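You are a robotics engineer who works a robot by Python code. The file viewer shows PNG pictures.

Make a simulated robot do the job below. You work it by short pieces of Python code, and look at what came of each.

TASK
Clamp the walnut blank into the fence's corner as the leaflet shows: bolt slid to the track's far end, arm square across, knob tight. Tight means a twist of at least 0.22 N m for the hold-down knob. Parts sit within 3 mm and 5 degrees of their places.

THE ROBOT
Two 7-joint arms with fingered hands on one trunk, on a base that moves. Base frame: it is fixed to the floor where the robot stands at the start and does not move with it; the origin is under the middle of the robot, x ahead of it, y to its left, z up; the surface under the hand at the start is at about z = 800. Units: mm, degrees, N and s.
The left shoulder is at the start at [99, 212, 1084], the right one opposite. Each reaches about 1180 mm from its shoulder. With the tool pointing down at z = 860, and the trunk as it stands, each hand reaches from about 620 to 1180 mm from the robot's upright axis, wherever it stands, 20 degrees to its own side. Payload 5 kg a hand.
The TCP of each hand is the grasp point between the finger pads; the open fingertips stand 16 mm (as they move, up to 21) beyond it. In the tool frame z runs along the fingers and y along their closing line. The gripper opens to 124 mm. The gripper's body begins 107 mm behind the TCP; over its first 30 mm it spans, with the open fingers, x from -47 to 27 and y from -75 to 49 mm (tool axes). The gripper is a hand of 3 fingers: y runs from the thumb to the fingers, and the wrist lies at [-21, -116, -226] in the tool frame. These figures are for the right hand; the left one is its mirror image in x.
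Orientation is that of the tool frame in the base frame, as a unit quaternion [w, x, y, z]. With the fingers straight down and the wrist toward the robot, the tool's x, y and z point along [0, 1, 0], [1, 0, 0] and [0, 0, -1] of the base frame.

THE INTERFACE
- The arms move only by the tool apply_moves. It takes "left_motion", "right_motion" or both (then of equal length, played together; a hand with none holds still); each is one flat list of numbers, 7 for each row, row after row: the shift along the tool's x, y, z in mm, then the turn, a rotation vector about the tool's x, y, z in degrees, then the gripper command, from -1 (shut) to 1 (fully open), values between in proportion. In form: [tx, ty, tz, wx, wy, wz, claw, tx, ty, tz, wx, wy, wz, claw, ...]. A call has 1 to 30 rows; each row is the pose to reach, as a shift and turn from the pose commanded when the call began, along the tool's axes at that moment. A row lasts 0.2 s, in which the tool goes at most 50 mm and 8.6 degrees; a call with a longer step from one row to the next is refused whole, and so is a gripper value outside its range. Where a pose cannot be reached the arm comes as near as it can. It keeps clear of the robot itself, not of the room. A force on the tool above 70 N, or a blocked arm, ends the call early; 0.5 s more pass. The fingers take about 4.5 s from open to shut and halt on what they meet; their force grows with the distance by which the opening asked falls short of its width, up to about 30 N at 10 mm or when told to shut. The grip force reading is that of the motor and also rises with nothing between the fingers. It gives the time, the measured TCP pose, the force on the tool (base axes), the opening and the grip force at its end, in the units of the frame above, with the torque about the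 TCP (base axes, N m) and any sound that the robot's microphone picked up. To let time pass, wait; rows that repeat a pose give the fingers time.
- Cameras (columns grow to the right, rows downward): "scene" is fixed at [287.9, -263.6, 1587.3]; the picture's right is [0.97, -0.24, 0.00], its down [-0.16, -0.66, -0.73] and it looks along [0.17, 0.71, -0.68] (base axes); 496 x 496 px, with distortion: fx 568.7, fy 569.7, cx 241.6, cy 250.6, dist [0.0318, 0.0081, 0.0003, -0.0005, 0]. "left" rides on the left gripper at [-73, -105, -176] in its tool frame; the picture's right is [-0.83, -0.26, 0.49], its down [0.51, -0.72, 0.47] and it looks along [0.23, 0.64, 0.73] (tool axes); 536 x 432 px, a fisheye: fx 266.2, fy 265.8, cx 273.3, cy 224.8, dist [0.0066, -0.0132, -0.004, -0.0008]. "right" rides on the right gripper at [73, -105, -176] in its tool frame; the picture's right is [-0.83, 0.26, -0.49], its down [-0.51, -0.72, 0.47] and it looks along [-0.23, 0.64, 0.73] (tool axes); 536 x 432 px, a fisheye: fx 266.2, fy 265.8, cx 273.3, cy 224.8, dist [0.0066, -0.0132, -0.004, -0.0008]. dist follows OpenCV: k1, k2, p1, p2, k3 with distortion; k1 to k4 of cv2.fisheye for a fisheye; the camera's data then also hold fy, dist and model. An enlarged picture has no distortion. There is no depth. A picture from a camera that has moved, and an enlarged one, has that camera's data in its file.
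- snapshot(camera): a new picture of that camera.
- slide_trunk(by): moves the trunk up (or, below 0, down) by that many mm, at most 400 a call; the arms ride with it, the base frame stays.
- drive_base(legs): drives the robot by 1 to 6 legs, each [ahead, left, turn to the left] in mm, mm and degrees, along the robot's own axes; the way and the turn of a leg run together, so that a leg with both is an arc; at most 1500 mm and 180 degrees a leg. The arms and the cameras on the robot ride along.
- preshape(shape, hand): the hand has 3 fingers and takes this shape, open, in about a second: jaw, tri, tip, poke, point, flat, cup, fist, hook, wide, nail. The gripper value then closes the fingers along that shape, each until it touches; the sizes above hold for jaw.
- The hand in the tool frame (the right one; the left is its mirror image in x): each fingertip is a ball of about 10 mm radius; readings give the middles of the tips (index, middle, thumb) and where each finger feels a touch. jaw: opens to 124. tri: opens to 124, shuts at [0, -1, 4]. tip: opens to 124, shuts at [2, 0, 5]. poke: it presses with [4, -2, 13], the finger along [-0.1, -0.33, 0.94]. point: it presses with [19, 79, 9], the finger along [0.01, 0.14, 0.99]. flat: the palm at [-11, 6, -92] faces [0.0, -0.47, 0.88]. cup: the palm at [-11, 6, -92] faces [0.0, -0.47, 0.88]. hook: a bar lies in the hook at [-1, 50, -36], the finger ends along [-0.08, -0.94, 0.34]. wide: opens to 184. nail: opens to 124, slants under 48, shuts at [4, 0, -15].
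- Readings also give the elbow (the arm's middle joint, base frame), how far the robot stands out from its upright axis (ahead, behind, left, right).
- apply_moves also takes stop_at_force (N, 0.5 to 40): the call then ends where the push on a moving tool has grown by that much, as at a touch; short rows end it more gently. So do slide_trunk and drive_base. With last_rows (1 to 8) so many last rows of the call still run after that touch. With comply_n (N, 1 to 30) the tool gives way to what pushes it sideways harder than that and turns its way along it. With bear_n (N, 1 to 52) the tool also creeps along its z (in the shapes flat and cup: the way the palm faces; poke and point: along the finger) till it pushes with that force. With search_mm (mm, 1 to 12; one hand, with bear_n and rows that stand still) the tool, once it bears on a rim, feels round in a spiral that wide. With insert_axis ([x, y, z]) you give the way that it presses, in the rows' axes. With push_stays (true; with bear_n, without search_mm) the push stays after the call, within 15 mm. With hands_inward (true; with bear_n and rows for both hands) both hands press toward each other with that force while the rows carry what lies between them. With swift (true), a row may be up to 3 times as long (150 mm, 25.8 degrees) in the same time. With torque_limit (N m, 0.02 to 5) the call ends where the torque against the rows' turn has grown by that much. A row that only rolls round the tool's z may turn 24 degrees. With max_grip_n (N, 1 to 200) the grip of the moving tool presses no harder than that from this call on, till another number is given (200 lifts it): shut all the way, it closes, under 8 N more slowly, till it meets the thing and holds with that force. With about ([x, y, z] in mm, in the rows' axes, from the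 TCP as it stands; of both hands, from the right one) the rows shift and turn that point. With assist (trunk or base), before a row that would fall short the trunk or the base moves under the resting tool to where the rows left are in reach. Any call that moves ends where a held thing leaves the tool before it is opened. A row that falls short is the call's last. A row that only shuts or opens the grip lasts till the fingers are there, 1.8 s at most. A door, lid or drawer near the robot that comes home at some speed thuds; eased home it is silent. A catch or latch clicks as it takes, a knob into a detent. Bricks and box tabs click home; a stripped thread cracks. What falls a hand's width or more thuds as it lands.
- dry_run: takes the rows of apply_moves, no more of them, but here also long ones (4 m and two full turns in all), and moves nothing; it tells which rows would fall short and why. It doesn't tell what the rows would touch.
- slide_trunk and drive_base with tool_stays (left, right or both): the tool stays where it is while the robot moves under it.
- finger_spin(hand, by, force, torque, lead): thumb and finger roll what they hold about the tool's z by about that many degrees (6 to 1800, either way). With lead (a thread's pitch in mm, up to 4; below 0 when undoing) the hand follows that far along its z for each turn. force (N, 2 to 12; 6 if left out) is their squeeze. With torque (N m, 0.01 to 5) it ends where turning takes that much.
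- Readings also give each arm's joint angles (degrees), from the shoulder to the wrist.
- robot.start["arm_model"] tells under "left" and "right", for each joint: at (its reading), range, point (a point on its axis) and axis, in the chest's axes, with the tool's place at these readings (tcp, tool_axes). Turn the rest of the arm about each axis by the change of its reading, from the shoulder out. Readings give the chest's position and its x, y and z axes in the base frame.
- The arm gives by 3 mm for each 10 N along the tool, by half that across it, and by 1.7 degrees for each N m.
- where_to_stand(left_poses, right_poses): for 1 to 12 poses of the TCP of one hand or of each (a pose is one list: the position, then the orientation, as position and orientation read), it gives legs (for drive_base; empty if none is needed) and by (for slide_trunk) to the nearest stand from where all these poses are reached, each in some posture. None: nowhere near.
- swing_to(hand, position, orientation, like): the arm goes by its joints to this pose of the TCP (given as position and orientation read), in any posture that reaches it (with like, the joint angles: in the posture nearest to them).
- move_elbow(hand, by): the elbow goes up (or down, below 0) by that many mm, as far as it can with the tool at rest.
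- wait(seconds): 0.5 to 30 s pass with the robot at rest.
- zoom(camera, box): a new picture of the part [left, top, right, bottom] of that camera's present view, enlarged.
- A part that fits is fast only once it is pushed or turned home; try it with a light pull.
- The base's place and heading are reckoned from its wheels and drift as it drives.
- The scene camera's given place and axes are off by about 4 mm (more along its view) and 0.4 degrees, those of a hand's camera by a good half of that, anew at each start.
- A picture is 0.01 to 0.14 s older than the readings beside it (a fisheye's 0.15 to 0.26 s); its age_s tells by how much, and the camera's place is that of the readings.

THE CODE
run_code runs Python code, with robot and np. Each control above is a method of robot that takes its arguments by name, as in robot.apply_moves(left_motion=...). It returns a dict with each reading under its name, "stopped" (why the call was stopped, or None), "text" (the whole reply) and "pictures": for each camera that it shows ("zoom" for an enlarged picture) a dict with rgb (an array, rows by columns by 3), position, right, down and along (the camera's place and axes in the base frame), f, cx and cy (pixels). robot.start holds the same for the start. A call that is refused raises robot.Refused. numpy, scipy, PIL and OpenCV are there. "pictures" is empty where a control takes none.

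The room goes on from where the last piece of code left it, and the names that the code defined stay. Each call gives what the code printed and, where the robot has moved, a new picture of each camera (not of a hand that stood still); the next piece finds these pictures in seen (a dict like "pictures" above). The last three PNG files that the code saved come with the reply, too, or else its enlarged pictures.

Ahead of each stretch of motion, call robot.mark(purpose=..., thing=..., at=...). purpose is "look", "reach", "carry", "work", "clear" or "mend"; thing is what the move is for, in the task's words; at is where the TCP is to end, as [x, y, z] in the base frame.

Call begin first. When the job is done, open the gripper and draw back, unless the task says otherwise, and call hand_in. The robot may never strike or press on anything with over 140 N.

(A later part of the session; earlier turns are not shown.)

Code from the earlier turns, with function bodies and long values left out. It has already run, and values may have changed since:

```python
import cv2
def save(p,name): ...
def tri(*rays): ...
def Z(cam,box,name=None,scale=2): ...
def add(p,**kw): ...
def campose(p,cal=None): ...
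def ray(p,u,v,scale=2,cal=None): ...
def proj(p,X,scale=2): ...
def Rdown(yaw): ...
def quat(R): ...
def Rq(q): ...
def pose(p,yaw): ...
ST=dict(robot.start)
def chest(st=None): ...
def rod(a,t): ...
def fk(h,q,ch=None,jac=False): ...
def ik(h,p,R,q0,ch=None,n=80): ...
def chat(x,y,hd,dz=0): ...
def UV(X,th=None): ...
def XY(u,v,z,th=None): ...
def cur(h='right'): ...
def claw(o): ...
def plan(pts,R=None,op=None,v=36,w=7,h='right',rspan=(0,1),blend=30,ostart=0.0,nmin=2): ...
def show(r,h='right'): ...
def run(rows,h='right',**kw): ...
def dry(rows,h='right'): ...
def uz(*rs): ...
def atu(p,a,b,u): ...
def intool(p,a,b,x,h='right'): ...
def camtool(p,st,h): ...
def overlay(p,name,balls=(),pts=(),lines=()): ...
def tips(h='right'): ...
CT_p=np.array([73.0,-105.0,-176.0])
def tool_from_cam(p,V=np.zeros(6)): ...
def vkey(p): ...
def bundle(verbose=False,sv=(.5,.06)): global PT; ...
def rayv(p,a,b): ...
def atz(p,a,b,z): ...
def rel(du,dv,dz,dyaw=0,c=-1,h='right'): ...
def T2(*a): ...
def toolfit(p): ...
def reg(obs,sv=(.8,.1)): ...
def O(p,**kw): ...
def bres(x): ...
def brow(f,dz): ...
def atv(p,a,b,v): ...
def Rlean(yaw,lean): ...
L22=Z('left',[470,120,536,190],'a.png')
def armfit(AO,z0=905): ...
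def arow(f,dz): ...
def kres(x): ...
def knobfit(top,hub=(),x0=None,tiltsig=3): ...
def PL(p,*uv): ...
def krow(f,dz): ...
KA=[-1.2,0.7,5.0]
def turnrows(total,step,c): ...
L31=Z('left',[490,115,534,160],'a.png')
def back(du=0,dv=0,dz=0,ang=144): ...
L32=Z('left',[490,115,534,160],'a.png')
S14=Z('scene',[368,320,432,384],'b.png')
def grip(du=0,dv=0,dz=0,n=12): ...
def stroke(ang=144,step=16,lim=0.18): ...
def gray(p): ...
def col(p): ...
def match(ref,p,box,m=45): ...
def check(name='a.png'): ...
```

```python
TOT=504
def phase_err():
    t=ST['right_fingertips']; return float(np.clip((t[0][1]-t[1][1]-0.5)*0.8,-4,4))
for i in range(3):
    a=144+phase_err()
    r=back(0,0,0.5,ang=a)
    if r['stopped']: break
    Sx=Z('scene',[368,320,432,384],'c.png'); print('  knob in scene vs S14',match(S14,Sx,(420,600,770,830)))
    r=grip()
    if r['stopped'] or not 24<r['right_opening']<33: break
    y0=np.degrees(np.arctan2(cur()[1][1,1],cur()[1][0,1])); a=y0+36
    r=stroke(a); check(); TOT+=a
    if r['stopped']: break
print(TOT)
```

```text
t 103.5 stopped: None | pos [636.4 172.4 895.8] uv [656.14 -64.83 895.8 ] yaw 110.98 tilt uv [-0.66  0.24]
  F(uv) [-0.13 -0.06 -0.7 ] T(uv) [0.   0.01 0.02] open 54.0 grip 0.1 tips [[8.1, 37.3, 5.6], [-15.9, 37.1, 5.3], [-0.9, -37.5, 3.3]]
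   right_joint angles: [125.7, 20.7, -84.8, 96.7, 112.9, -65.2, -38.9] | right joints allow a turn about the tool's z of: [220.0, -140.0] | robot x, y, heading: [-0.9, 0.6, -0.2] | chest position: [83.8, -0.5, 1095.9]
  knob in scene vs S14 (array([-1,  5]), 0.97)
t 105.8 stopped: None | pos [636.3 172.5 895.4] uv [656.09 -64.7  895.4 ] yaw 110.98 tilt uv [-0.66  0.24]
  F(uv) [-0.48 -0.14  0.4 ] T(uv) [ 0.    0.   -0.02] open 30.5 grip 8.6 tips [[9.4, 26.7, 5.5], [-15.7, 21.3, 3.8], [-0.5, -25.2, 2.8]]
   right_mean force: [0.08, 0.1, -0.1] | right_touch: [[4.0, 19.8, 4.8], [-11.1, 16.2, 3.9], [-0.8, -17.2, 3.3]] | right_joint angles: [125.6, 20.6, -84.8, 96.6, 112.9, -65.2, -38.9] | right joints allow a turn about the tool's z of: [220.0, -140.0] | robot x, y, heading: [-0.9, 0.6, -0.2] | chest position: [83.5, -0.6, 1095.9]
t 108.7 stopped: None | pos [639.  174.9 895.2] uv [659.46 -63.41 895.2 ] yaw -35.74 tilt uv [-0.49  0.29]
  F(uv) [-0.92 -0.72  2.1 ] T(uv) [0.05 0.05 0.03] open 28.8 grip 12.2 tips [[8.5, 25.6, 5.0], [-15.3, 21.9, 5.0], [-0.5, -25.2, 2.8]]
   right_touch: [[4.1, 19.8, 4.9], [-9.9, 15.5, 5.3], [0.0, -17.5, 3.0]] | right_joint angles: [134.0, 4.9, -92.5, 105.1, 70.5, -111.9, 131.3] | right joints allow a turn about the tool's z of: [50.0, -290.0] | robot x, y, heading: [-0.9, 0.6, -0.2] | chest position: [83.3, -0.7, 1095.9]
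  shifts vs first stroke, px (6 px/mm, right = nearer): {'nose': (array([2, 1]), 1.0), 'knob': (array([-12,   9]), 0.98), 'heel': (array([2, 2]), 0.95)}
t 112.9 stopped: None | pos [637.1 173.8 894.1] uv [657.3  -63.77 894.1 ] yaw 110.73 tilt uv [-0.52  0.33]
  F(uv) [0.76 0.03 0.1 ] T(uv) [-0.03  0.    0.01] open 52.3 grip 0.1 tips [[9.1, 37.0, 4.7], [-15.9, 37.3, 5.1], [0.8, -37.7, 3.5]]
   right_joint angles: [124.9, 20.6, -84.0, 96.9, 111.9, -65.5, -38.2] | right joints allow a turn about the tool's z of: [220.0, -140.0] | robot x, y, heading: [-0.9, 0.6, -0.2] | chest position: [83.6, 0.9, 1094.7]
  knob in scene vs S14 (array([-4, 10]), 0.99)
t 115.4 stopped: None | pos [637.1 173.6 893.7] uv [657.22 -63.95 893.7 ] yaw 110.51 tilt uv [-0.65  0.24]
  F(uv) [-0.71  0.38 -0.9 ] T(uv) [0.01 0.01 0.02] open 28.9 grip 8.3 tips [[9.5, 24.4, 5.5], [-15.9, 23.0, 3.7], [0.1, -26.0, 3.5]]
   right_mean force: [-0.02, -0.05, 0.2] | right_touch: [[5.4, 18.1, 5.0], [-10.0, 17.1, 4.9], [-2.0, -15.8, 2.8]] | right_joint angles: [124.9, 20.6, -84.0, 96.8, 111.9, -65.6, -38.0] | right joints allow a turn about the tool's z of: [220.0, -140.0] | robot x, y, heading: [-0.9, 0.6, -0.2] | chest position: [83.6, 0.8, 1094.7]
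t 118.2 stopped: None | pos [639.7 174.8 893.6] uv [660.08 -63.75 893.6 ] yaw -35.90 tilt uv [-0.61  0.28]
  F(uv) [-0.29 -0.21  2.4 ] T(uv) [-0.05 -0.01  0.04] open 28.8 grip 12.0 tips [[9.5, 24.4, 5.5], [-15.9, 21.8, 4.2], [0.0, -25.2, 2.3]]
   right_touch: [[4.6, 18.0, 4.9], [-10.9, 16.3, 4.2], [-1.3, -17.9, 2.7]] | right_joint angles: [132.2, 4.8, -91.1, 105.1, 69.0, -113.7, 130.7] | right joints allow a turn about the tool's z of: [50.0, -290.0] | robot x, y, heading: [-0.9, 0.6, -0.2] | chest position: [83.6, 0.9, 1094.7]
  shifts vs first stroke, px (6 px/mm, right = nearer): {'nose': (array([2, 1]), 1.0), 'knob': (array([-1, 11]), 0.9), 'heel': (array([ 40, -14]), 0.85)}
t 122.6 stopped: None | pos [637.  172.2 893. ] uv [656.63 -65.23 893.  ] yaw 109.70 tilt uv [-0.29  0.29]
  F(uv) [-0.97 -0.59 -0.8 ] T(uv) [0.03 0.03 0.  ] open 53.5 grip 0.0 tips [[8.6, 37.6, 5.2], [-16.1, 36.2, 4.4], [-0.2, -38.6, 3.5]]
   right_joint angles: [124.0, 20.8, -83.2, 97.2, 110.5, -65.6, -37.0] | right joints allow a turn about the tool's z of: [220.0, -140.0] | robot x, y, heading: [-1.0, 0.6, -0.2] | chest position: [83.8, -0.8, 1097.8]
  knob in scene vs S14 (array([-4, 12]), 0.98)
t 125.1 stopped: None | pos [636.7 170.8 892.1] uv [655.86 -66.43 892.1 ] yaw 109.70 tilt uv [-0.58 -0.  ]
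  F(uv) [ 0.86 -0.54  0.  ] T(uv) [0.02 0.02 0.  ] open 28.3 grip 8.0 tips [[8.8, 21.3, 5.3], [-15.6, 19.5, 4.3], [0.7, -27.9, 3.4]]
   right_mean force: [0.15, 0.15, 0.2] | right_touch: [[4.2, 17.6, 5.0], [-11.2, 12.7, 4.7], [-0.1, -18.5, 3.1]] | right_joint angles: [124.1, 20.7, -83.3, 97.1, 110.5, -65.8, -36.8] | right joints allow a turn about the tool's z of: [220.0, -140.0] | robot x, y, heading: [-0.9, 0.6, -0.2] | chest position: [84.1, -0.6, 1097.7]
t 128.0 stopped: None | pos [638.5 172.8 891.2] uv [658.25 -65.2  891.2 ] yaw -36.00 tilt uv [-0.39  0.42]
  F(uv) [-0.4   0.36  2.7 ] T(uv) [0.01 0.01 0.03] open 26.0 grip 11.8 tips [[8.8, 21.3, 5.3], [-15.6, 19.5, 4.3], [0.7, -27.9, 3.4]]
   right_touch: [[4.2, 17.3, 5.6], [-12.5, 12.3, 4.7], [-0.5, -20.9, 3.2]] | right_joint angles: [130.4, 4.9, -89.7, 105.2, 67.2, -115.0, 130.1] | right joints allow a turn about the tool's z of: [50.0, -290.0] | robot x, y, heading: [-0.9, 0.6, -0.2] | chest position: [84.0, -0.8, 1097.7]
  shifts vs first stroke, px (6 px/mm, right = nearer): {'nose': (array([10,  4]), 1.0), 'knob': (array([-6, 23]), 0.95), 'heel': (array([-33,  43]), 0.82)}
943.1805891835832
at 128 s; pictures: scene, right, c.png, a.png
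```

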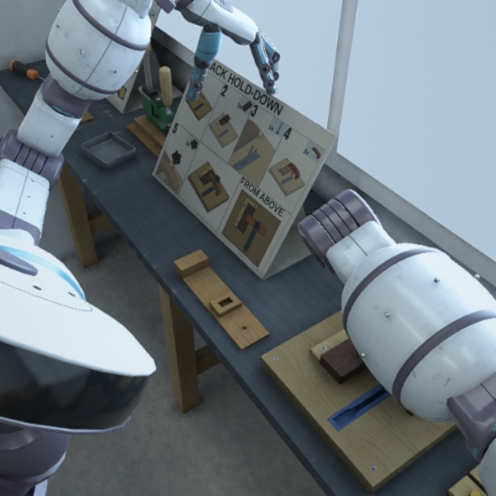

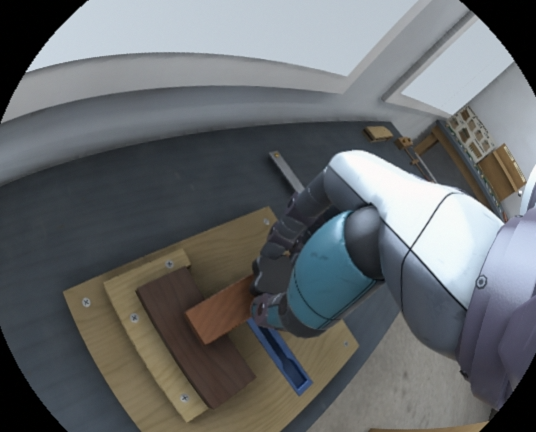

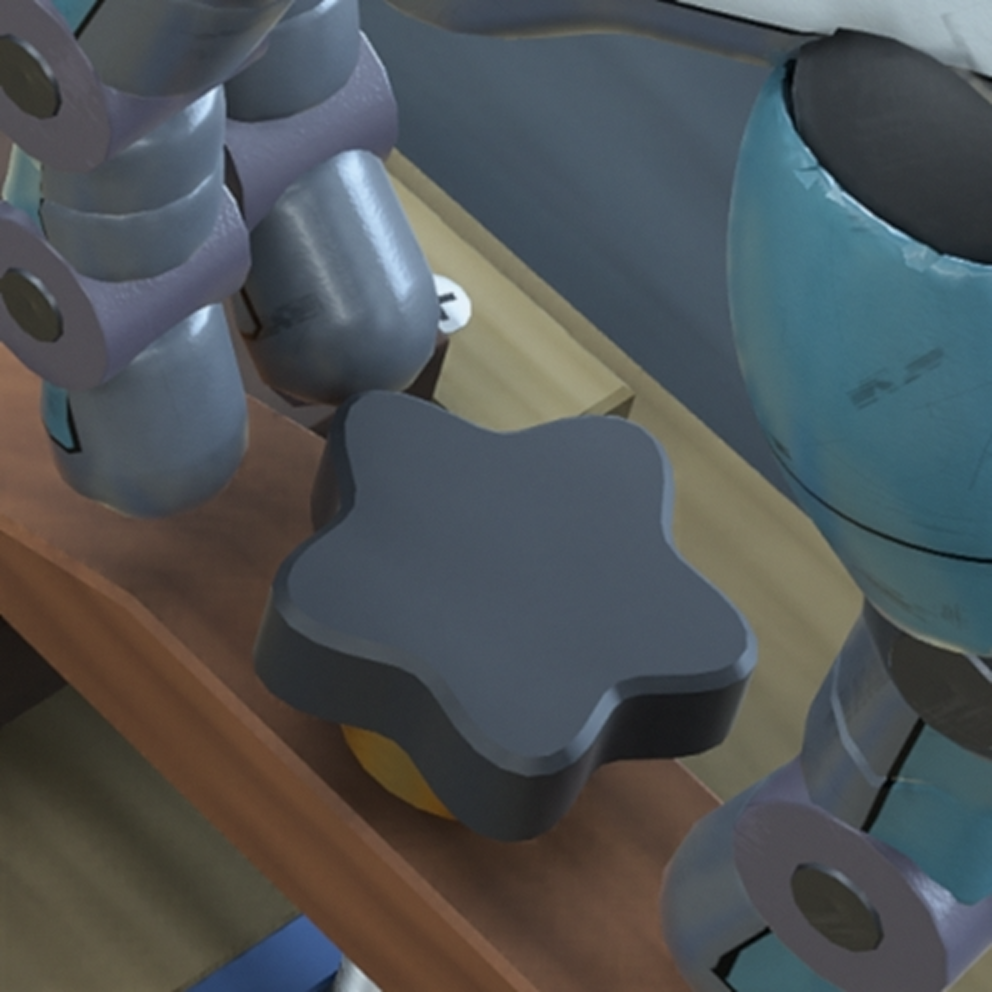

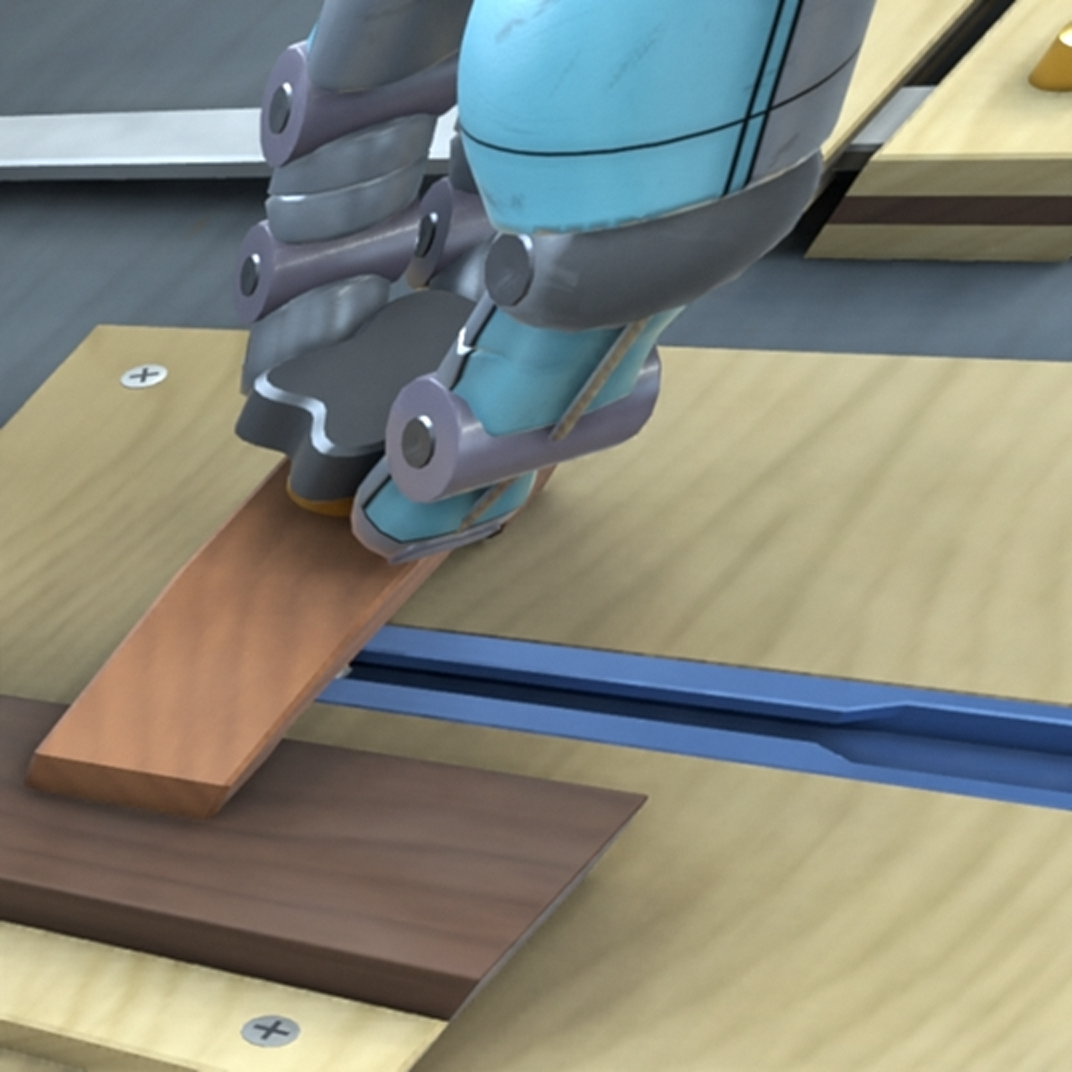

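```python
for q in ([124,20.7,-83,97,110.5,-66,-37],[125,18,-85,92,117,-72,-52]):
    P_,R_,pts=fk('right',q); c=P_+R_@CT_p; a=pts[5]-pts[4]; a/=np.linalg.norm(a); print('camera to forearm axis',np.linalg.norm(np.cross(c-pts[5],a)),(c-pts[5])@a)
def yaw(): return np.degrees(np.arctan2(cur()[1][1,1],cur()[1][0,1]))
for i,(du,dv,dz) in enumerate([(0.8,0.3,4.2),(0,0,1.0)]):
    r=back(du,dv,dz,ang=144+phase_err())
    if r['stopped']: break
    Sx=Z('scene',[368,320,432,384],'c.png'); print('  knob in scene vs S14',match(S14,Sx,(420,600,770,830)))
    r=grip()
    if r['stopped'] or not 24<r['right_opening']<33: break
    a=yaw()+22
    r=stroke(a); check(); TOT+=a
    if r['stopped']: break
print(TOT)
```

```text
camera to forearm axis 95.50460617698988 -48.60165650156292
camera to forearm axis 82.0704371033269 -68.90521007770509
t 133.0 stopped: None | pos [637.1 172.5 893.1] uv [656.83 -64.98 893.1 ] yaw 109.23 tilt uv [-0.63 -0.23]
  F(uv) [-0.57  0.75 -0.6 ] T(uv) [ 0.02 -0.02  0.  ] open 54.8 grip 0.0 tips [[9.1, 36.7, 5.2], [-16.0, 37.0, 5.5], [0.3, -37.6, 2.7]]
   right_joint angles: [123.8, 20.5, -82.3, 97.2, 109.7, -66.6, -35.8] | right joints allow a turn about the tool's z of: [220.0, -140.0] | robot x, y, heading: [-0.9, 0.6, -0.2] | chest position: [84.2, 0.4, 1093.9]
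  knob in scene vs S14 (array([-6, 16]), 0.98)
t 136.3 stopped: None | pos [638.9 172.7 893.5] uv [658.59 -65.43 893.5 ] yaw 109.23 tilt uv [-0.61 -0.11]
  F(uv) [0.21 0.56 0.4 ] T(uv) [-0.02 -0.02  0.01] open 29.5 grip 8.1 tips [[9.0, 23.7, 3.2], [-15.5, 18.7, 4.7], [0.5, -28.0, 2.8]]
   right_mean force: [-0.2, -0.02, -0.07] | right_touch: [[4.3, 18.5, 4.9], [-10.0, 13.2, 5.6], [-0.4, -19.0, 2.7]] | right_joint angles: [123.8, 20.5, -82.2, 97.1, 109.7, -66.6, -35.8] | right joints allow a turn about the tool's z of: [220.0, -140.0] | robot x, y, heading: [-0.9, 0.6, -0.2] | chest position: [84.4, 0.3, 1094.2]
t 139.0 stopped: None | pos [638.  174.4 894. ] uv [658.35 -63.52 894.  ] yaw -22.02 tilt uv [-0.35  0.51]
  F(uv) [-0.44 -0.58  3.4 ] T(uv) [0.   0.01 0.02] open 28.6 grip 12.2 tips [[7.8, 23.7, 5.2], [-15.5, 18.7, 4.7], [-0.2, -26.7, 3.0]]
   right_touch: [[4.1, 18.2, 5.5], [-11.4, 13.0, 4.7], [-0.7, -19.1, 2.9]] | right_joint angles: [131.3, 7.9, -89.9, 109.2, 63.4, -108.3, 118.3] | right joints allow a turn about the tool's z of: [90.0, -270.0] | robot x, y, heading: [-0.9, 0.6, -0.2] | chest position: [84.0, 0.1, 1094.3]
  shifts vs first stroke, px (6 px/mm, right = nearer): {'nose': (array([5, 6]), 1.0), 'knob': (array([ 5, 42]), 0.54), 'heel': (array([-31,  39]), 0.8)}
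t 143.4 stopped: None | pos [638.7 172.6 892.4] uv [658.36 -65.46 892.4 ] yaw 125.38 tilt uv [-0.56  0.26]
  F(uv) [ 0.59  0.42 -0.2 ] T(uv) [ 0.    0.04 -0.01] open 53.8 grip 0.1 tips [[9.4, 37.4, 5.1], [-15.3, 36.2, 4.3], [-0.1, -38.4, 1.4]]
   right_joint angles: [118.6, 16.4, -75.7, 91.3, 112.3, -79.1, -51.9] | right joints allow a turn about the tool's z of: [210.0, -130.0] | robot x, y, heading: [-0.9, 0.6, -0.2] | chest position: [83.8, -0.2, 1094.7]
  knob in scene vs S14 (array([ -1, -11]), 0.74)
t 145.9 stopped: None | pos [638.4 172.7 892.3] uv [658.12 -65.26 892.3 ] yaw 125.38 tilt uv [-0.56  0.26]
  F(uv) [-0.19  0.07  0.5 ] T(uv) [-0.04 -0.01  0.02] open 31.0 grip 8.3 tips [[9.1, 24.8, 4.8], [-15.5, 22.0, 3.7], [0.0, -25.8, 3.0]]
   right_mean force: [-0.16, 0.26, 0.16] | right_touch: [[4.4, 19.0, 5.1], [-10.2, 16.3, 4.5], [-0.6, -16.2, 2.6]] | right_joint angles: [118.6, 16.3, -75.7, 91.2, 112.3, -79.1, -51.7] | right joints allow a turn about the tool's z of: [210.0, -130.0] | robot x, y, heading: [-0.9, 0.6, -0.2] | chest position: [83.5, -0.2, 1094.7]
t 148.7 stopped: None | pos [637.9 173.6 891. ] uv [657.97 -64.24 891.  ] yaw -22.02 tilt uv [-0.35  0.51]
  F(uv) [-0.71  0.38  1.5 ] T(uv) [-0.03 -0.03  0.04] open 29.0 grip 12.5 tips [[9.1, 24.8, 4.8], [-15.5, 21.8, 3.9], [-1.0, -25.1, 2.8]]
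   right_touch: [[3.6, 19.2, 5.7], [-10.8, 16.1, 4.2], [-1.0, -17.1, 3.6]] | right_joint angles: [123.5, 7.5, -83.0, 109.4, 56.5, -115.2, 114.1] | right joints allow a turn about the tool's z of: [90.0, -270.0] | robot x, y, heading: [-0.9, 0.6, -0.2] | chest position: [83.4, -0.3, 1094.7]
  shifts vs first stroke, px (6 px/mm, right = nearer): {'nose': (array([4, 3]), 1.0), 'knob': (array([ 5, 40]), 0.49), 'heel': (array([-33,  37]), 0.81)}
1221.7902984654177
at 149 s; pictures: scene, right, c.png, a.png
```

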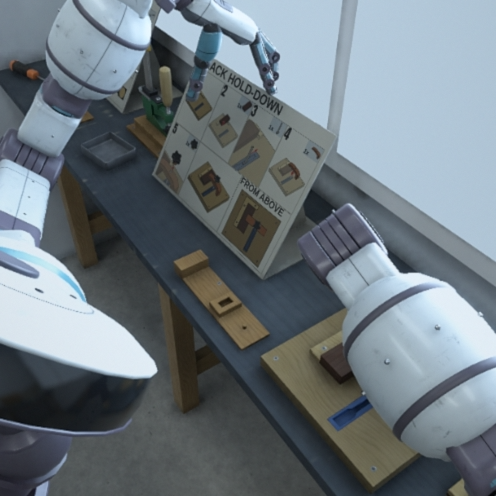

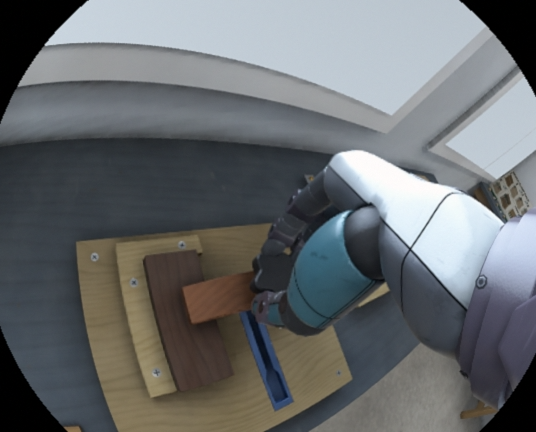

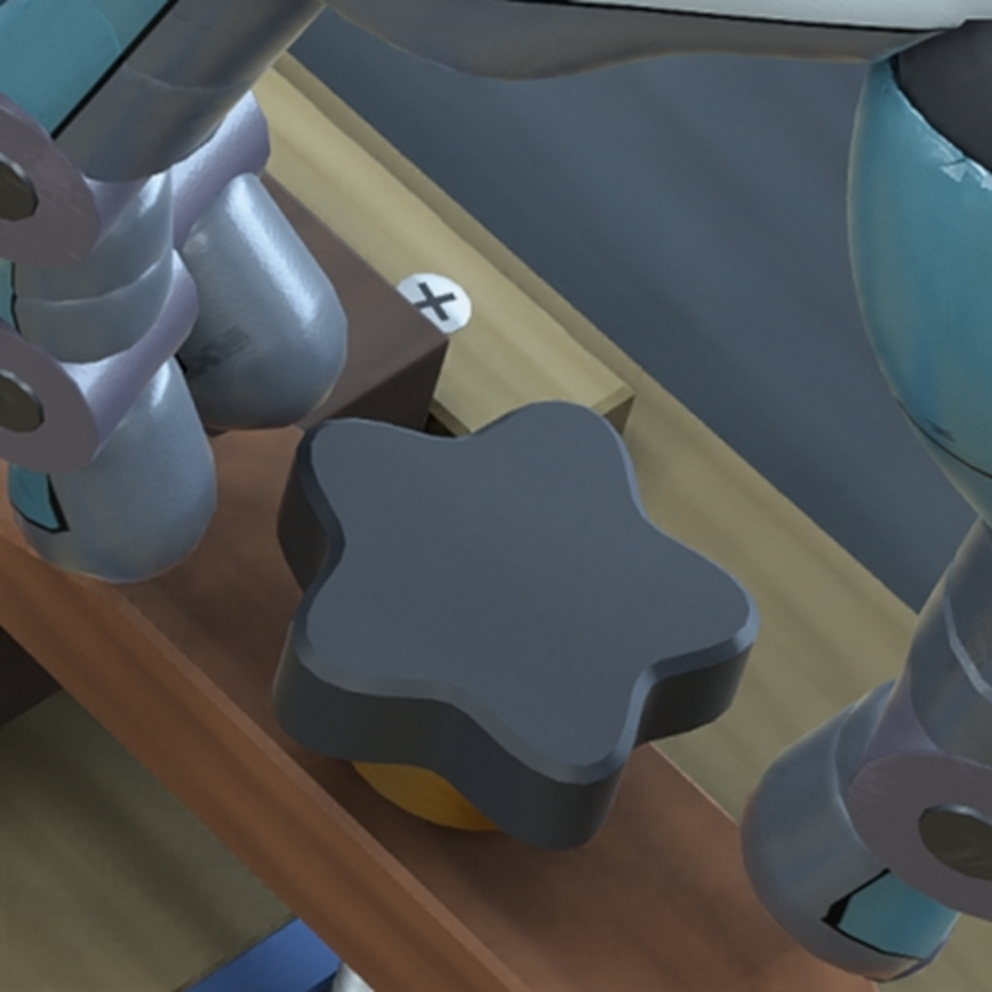

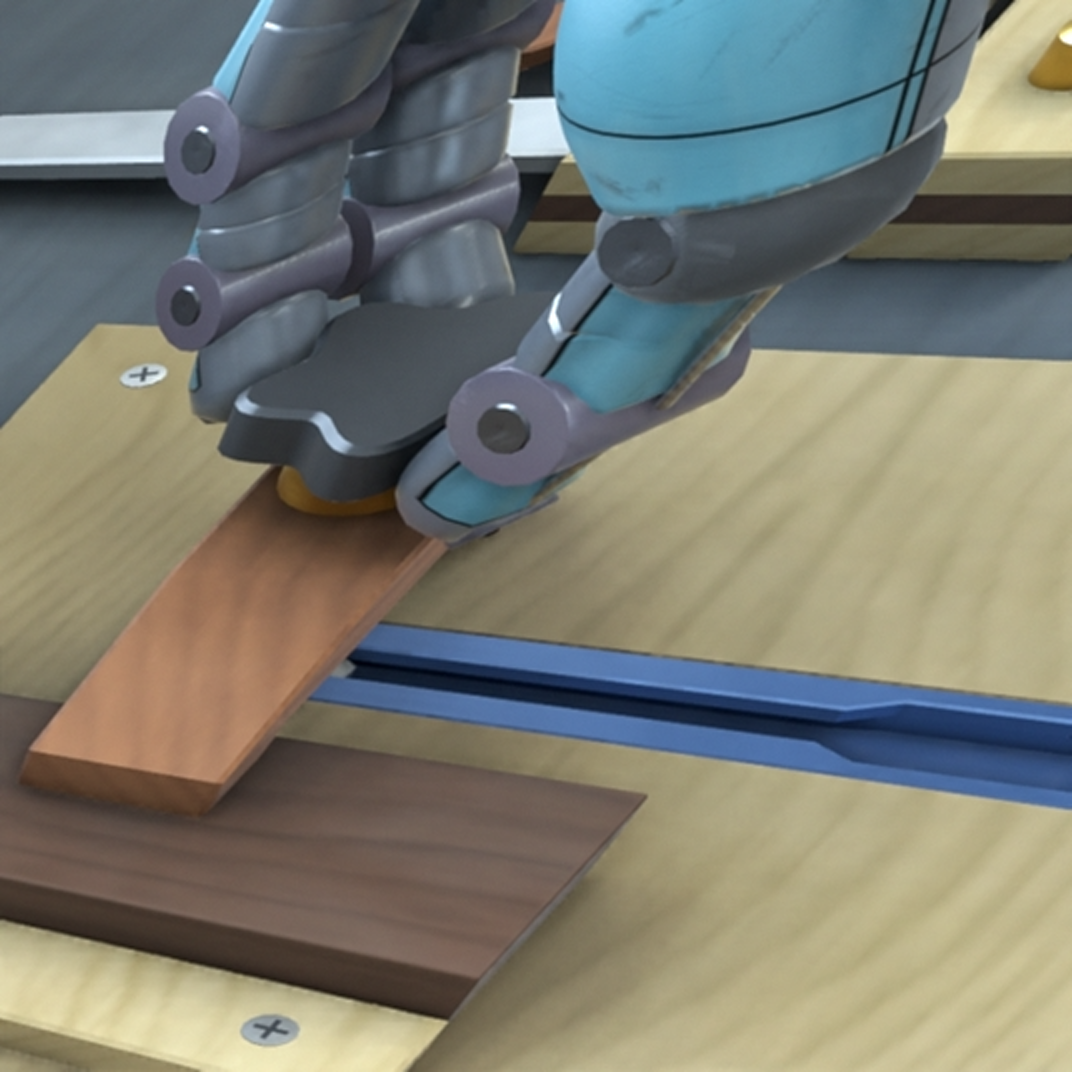

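```python
def stroke2(ang,step=14,lim=0.14): return run(turnrows(ang,step,-1),about=KA,torque_limit=lim)
for i,(du,dv,dz) in enumerate([(0,0,3.2),(0,0,0)]):
    r=back(du,dv,dz,ang=144+phase_err())
    if r['stopped']: break
    Sx=Z('scene',[368,320,432,384],'c.png'); Rx=Z('right',[170,200,330,370],'b.png')
    r=grip()
    if r['stopped'] or not 24<r['right_opening']<33: break
    a=yaw()+22
    r=stroke2(a); check(); TOT+=a; print(r['right_elbow'])
    if r['stopped'] or r['right_torque'][2]>0.1: break
print(TOT)
```

```text
t 152.9 stopped: None | pos [636.7 173.1 893.1] uv [656.67 -64.28 893.1 ] yaw 124.08 tilt uv [-0.21  0.24]
  F(uv) [ 0.05  0.41 -0.1 ] T(uv) [-0.01  0.01  0.04] open 53.7 grip 0.1 tips [[7.9, 36.8, 5.3], [-15.2, 36.9, 5.3], [0.6, -39.0, 3.7]]
   right_joint angles: [115.2, 15.8, -71.2, 91.9, 108.1, -81.6, -49.2] | right joints allow a turn about the tool's z of: [210.0, -130.0] | robot x, y, heading: [-0.9, 0.6, -0.2] | chest position: [82.8, -0.6, 1097.2]
t 155.6 stopped: None | pos [636.5 173.1 893.3] uv [656.49 -64.21 893.3 ] yaw 123.97 tilt uv [-0.46  0.03]
  F(uv) [0.54 0.86 0.4 ] T(uv) [ 0.    0.   -0.01] open 29.2 grip 8.9 tips [[7.5, 25.2, 5.0], [-14.8, 16.7, 4.9], [0.1, -28.6, 2.9]]
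   right_mean force: [0.0, 0.17, -0.06] | right_touch: [[3.4, 18.3, 5.9], [-10.2, 11.2, 5.8], [-2.1, -20.3, 2.9]] | right_joint angles: [115.2, 15.7, -71.3, 91.8, 108.1, -81.6, -49.1] | right joints allow a turn about the tool's z of: [210.0, -130.0] | robot x, y, heading: [-0.9, 0.6, -0.2] | chest position: [82.7, -0.7, 1097.2]
t 158.7 stopped: None | pos [636.5 176.  893.6] uv [657.52 -61.5  893.6 ] yaw -21.60 tilt uv [-0.47  0.01]
  F(uv) [-1.15 -2.45 -0.8 ] T(uv) [-0.08  0.01  0.03] open 27.8 grip 12.0 tips [[9.2, 22.6, 3.5], [-16.4, 15.6, 5.5], [-0.3, -28.2, 3.2]]
   right_touch: [[4.2, 17.2, 4.6], [-11.1, 10.7, 6.0], [-2.4, -20.6, 3.1]] | right_joint angles: [133.3, 7.8, -92.1, 109.3, 65.0, -106.2, 119.0] | right joints allow a turn about the tool's z of: [90.0, -270.0] | robot x, y, heading: [-0.9, 0.6, -0.2] | chest position: [82.5, -0.7, 1097.2]
  shifts vs first stroke, px (6 px/mm, right = nearer): {'nose': (array([ 9, 14]), 0.99), 'knob': (array([ 0, 44]), 0.47), 'heel': (array([-23,  36]), 0.83)}
[576.4, -243.7, 1142.5]
t 163.1 stopped: None | pos [636.3 173.9 894.1] uv [656.58 -63.39 894.1 ] yaw 126.22 tilt uv [-0.67  0.38]
  F(uv) [ 0.48  0.14 -0.6 ] T(uv) [ 0.01 -0.03 -0.03] open 54.9 grip 0.0 tips [[9.1, 36.6, 5.2], [-16.2, 36.5, 4.6], [-0.8, -38.2, 2.6]]
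   right_joint angles: [119.7, 16.4, -77.0, 90.9, 113.7, -78.5, -52.8] | right joints allow a turn about the tool's z of: [210.0, -130.0] | robot x, y, heading: [-0.9, 0.6, -0.2] | chest position: [84.1, 1.0, 1094.6]
t 165.2 stopped: None | pos [635.9 174.  894. ] uv [656.24 -63.15 894.  ] yaw 126.00 tilt uv [-0.8   0.15]
  F(uv) [-0.26 -0.97  0.4 ] T(uv) [0.04 0.04 0.  ] open 30.8 grip 11.7 tips [[9.4, 25.4, 4.6], [-16.5, 20.7, 5.3], [0.6, -25.0, 2.6]]
   right_mean force: [0.01, 0.01, 0.22] | right_touch: [[6.0, 19.0, 3.8], [-9.2, 16.1, 4.0], [-0.9, -17.3, 3.8]] | right_joint angles: [119.8, 16.4, -77.0, 90.9, 113.7, -78.6, -52.6] | right joints allow a turn about the tool's z of: [210.0, -130.0] | robot x, y, heading: [-0.9, 0.6, -0.2] | chest position: [83.9, 1.1, 1094.6]
t 168.4 stopped: None | pos [637.8 175.  892.8] uv [658.38 -62.89 892.8 ] yaw -21.60 tilt uv [-0.5   0.12]
  F(uv) [ 0.04 -0.44  0.5 ] T(uv) [ 0.05 -0.01  0.  ] open 30.8 grip 12.4 tips [[8.1, 25.5, 3.4], [-14.8, 21.3, 4.1], [-0.2, -25.5, 3.6]]
   right_touch: [[4.4, 18.9, 3.7], [-10.3, 16.0, 4.8], [-0.5, -17.0, 3.2]] | right_joint angles: [137.3, 7.6, -95.4, 109.3, 68.1, -102.6, 120.7] | right joints allow a turn about the tool's z of: [90.0, -270.0] | robot x, y, heading: [-0.9, 0.6, -0.2] | chest position: [84.0, 1.2, 1094.7]
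  shifts vs first stroke, px (6 px/mm, right = nearer): {'nose': (array([4, 4]), 1.0), 'knob': (array([-3, 37]), 0.58), 'heel': (array([-4, 11]), 0.79)}
[570.4, -238.3, 1170.8]
1515.7571344210105
at 168 s; pictures: scene, c.png, b.png, a.png
```

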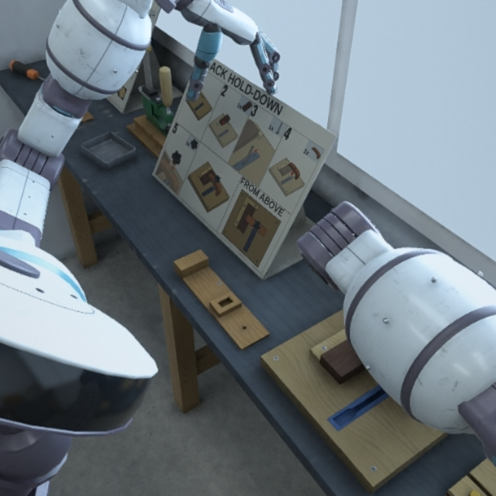

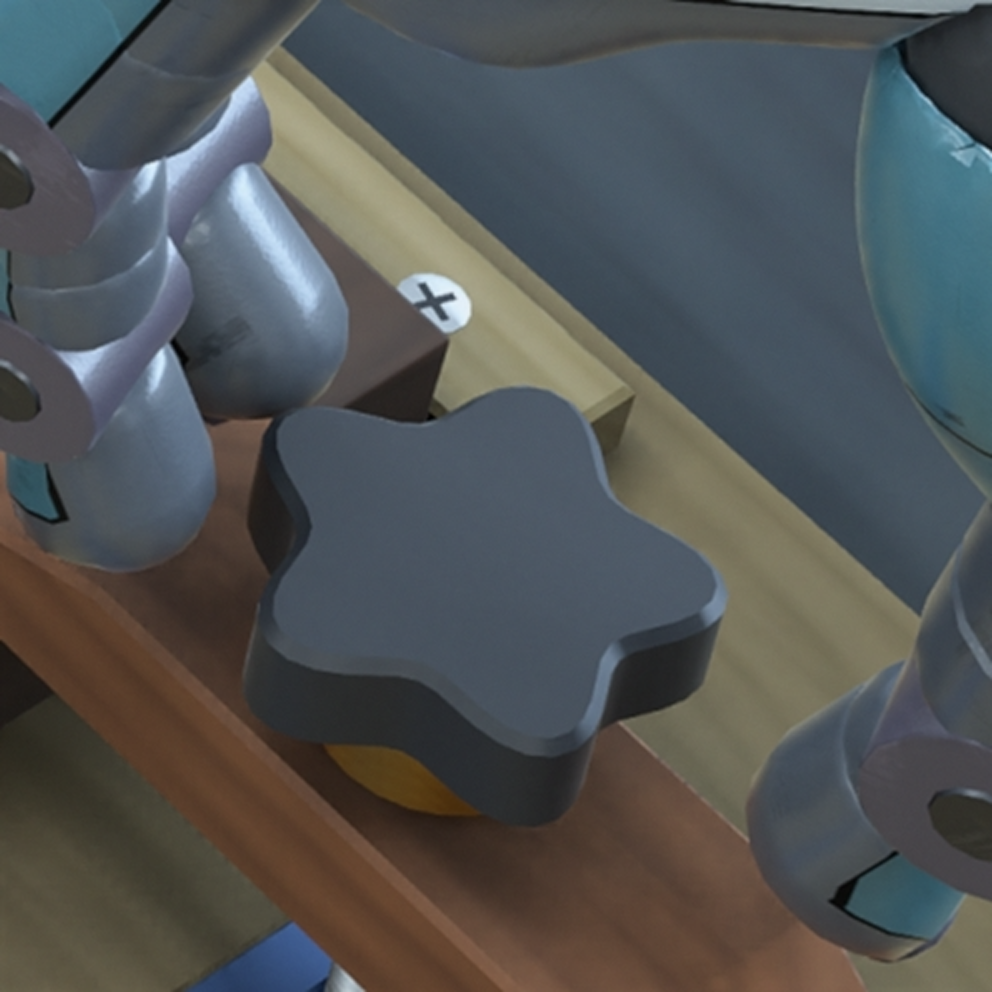

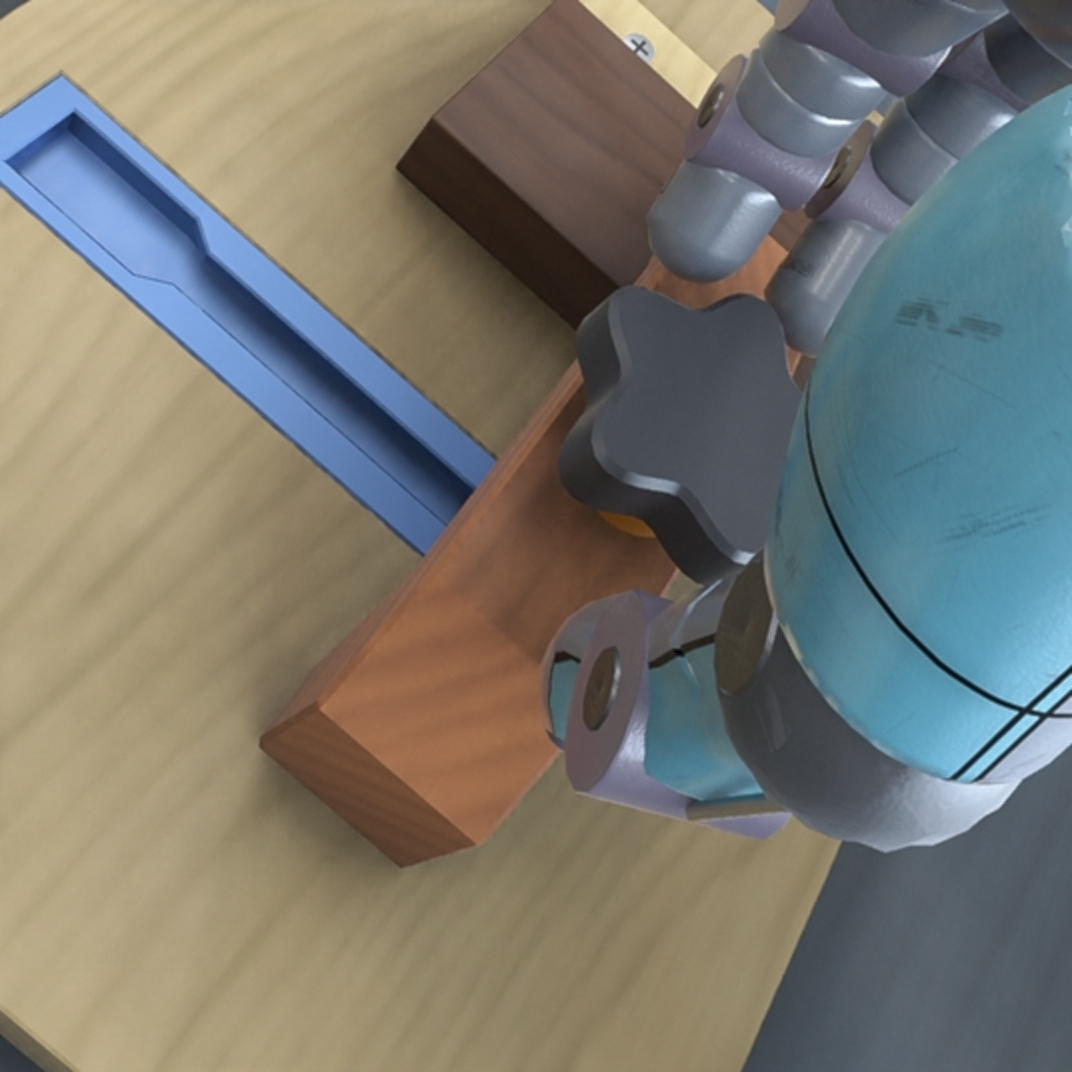

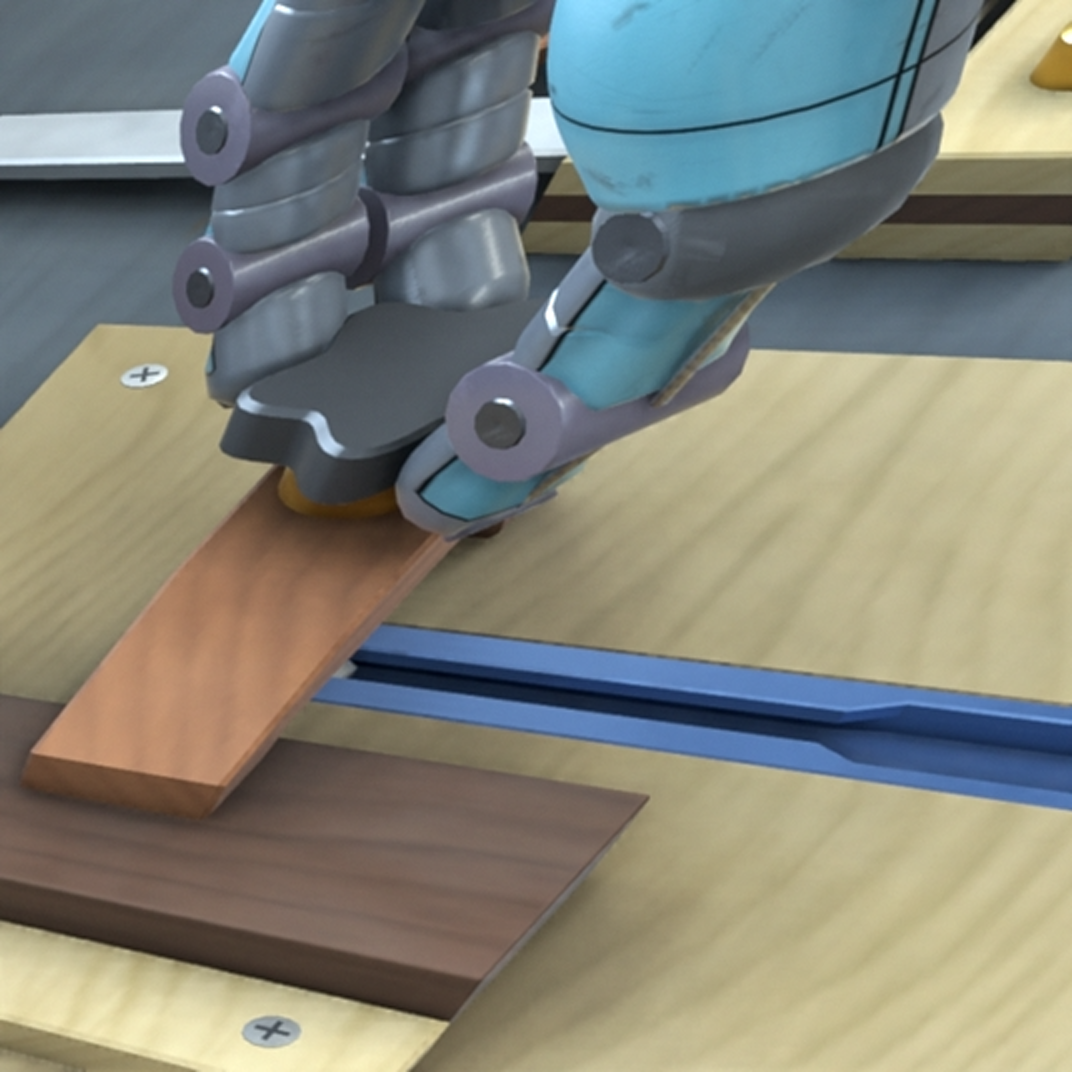

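```python
L40=Z('left',[470,110,536,190],'a.png'); L40['ep']=20; R41=Z('right',[160,220,310,360],'b.png'); R42=Z('right',[70,200,360,425],'c.png')
```

```text
at 168 s; pictures: a.png, b.png, c.png
```

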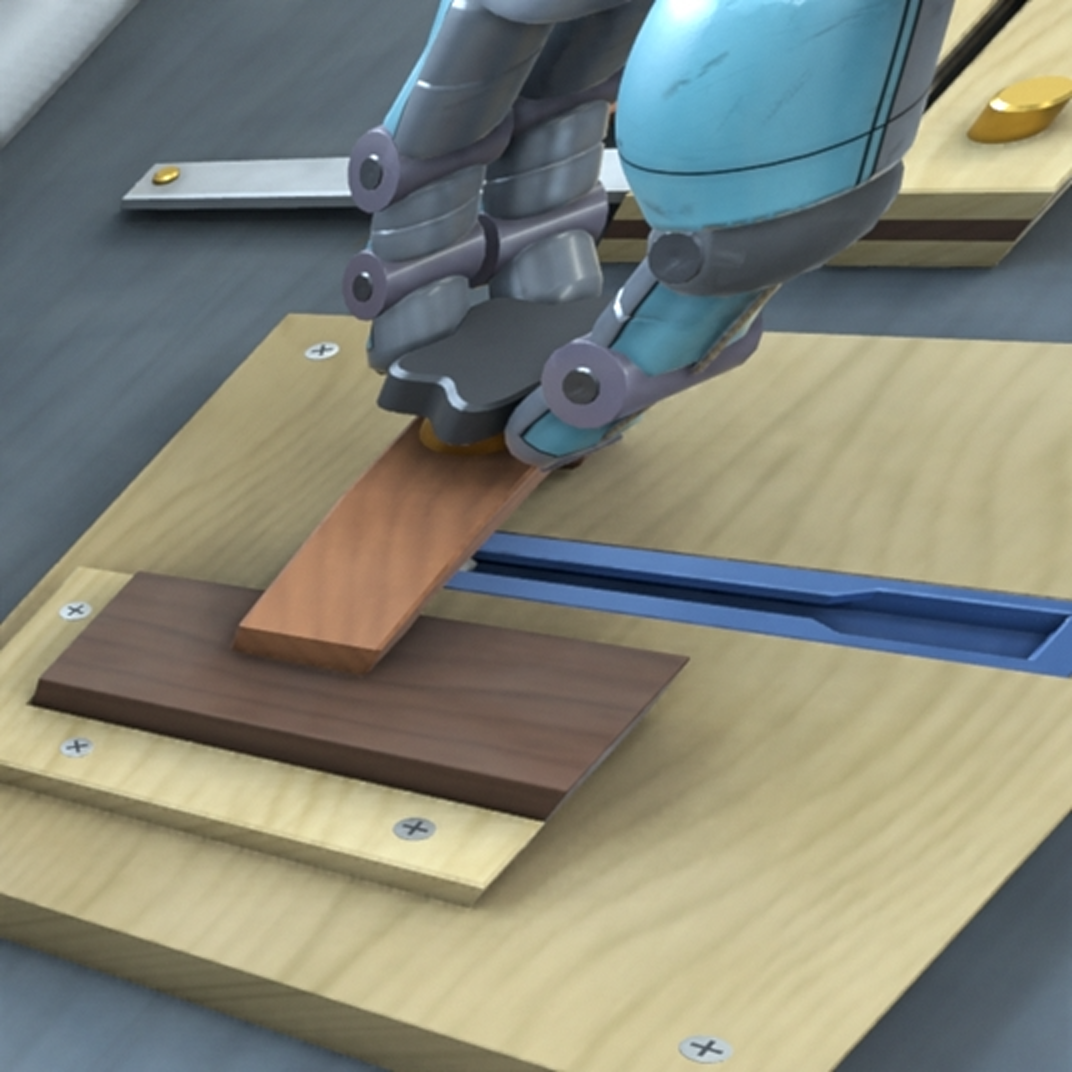

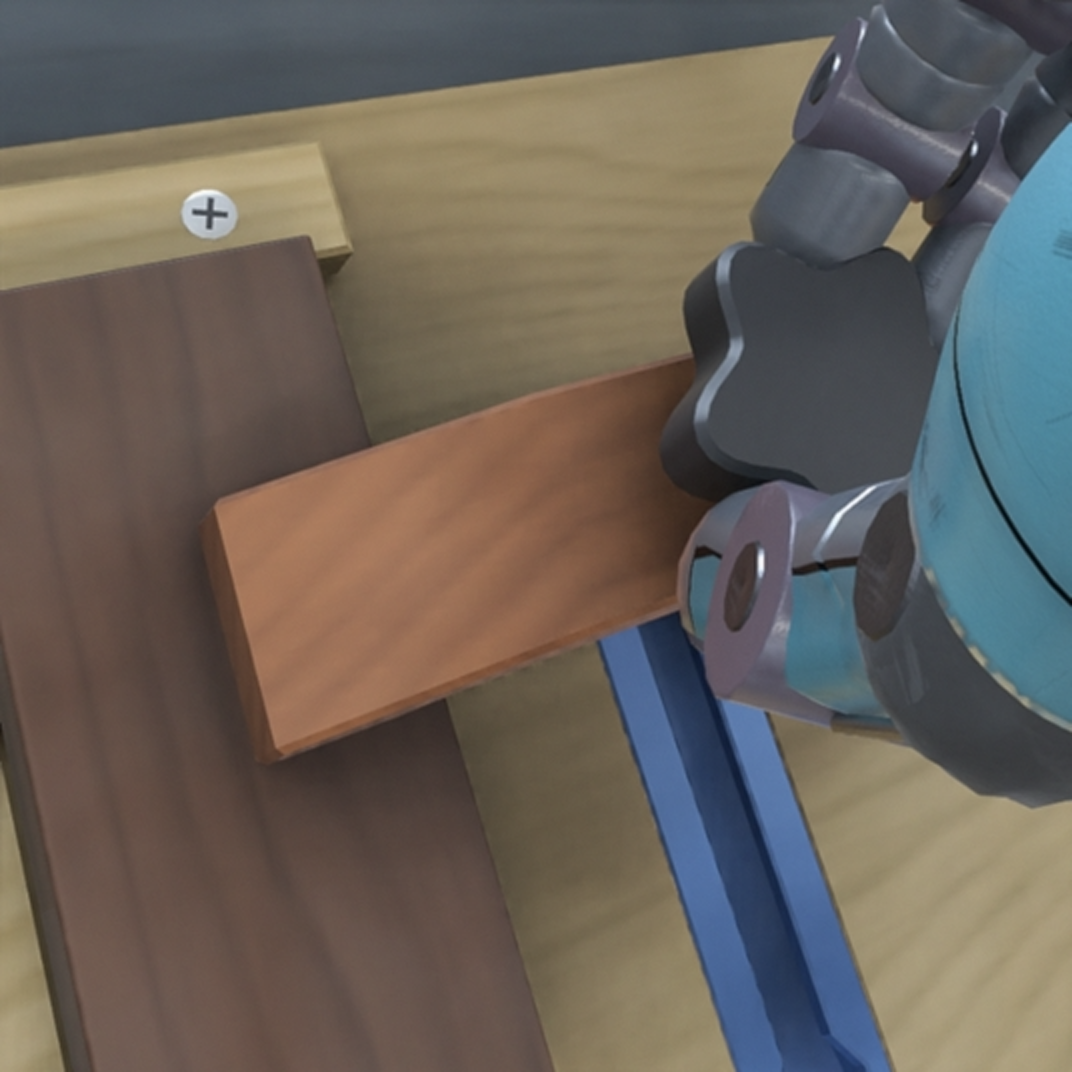

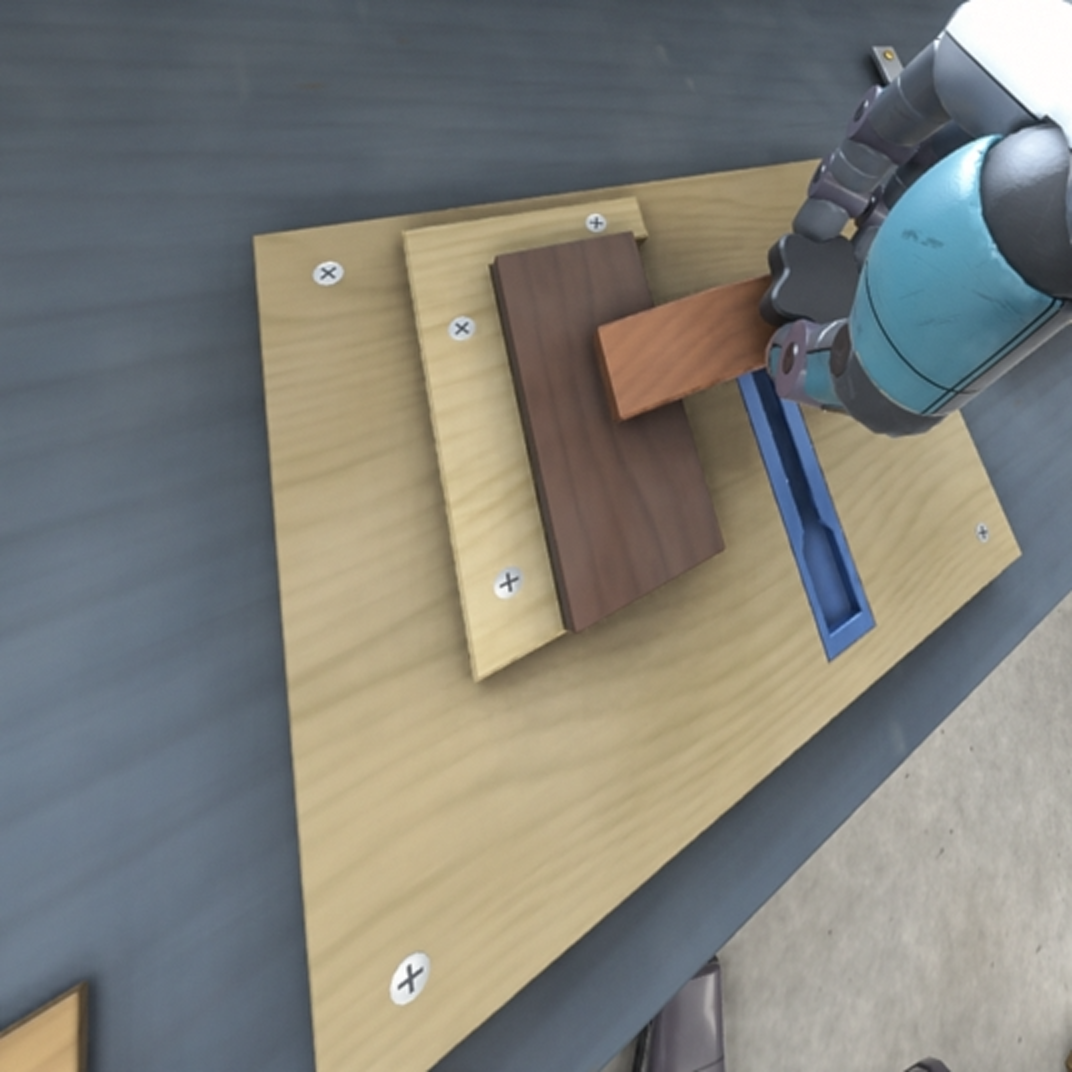

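```python
reg(O(R42,scrFL=(328,273),f1=(461,328),f2=(508,582),scrNL=(410,978),scrNR=(982,532),tNL=(829,662),tNR=(875,625))+O(R41,f3=(209,214)))
reg(O(L40,scrFR=(321,350),f3=(74,610),f1=(76,746),f2=(414,828),scrNL=(706,1048)))
print('nose',UV(atz(R41,216,503,856.8)),UV(atz(R41,281,753,856.8)),UV(atz(L40,240,627,856.8)),UV(atz(L40,381,653,856.8)))
print('top edges',UV(atz(R41,530,396,871)),UV(atz(R41,690,356,871)),UV(atz(R41,585,628,871)),UV(atz(R41,676,596,871)))
print('head rear corner',UV(atz(L40,478,565,820.8)),'earlier',UV(atz(L22,499,511,819.9)))
kx=knobfit(PL(R41,(750,243),(825,268),(885,247),(920,285),(731,265),(743,345),(707,420),(735,459),(800,475))+PL(L40,(399,363),(452,379),(466,403),(495,402),(495,298),(452,333)),PL(L40,(420,435),(440,451),(470,456),(500,452)),[657,-64,897],1)
p1,R1_=toolfit(R41); print(UV(p1),R1_.T@(XY(*kx[:3])-p1))
print('blank',UV(atz(R42,496,257,844.4)),UV(atz(R42,633,231,844.4)),UV(atz(R42,725,548,844.4)),UV(atz(R42,577,632,844.4)))
```

```text
reg right [-0.85  0.26  0.55  0.01 -0.06  0.09] res [0.12 0.19 0.17 0.09 0.09 0.2  0.05 0.08]
reg left [ 0.83 -0.08  0.39 -0.05  0.    0.04] res [0.24 0.29 0.1  0.09 0.18]
nose [672.5    5.74 856.8 ] [641.42   5.72 856.8 ] [672.     6.91 856.8 ] [640.22   7.46 856.8 ]
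top edges [672.41 -32.39 871.  ] [672.06 -57.65 871.  ] [641.98 -29.68 871.  ] [641.79 -43.24 871.  ]
head rear corner [643.25 -66.34 820.8 ] earlier [644.72 -67.55 819.9 ]
knob top [658.53 -63.67 895.95] tilt [-0.81  0.97] phase 23.24303788313731 cost 9.2 hub bottom [658.09 -64.04 870.06]
[658.04 -63.33 892.89] [ 0.06  0.58 -3.06]
blank [709.13  30.1  844.4 ] [709.45 -19.95 844.4 ] [589.6  -19.66 844.4 ] [589.59  29.72 844.4 ]
at 168 s; pictures: none, as the robot has not moved
```

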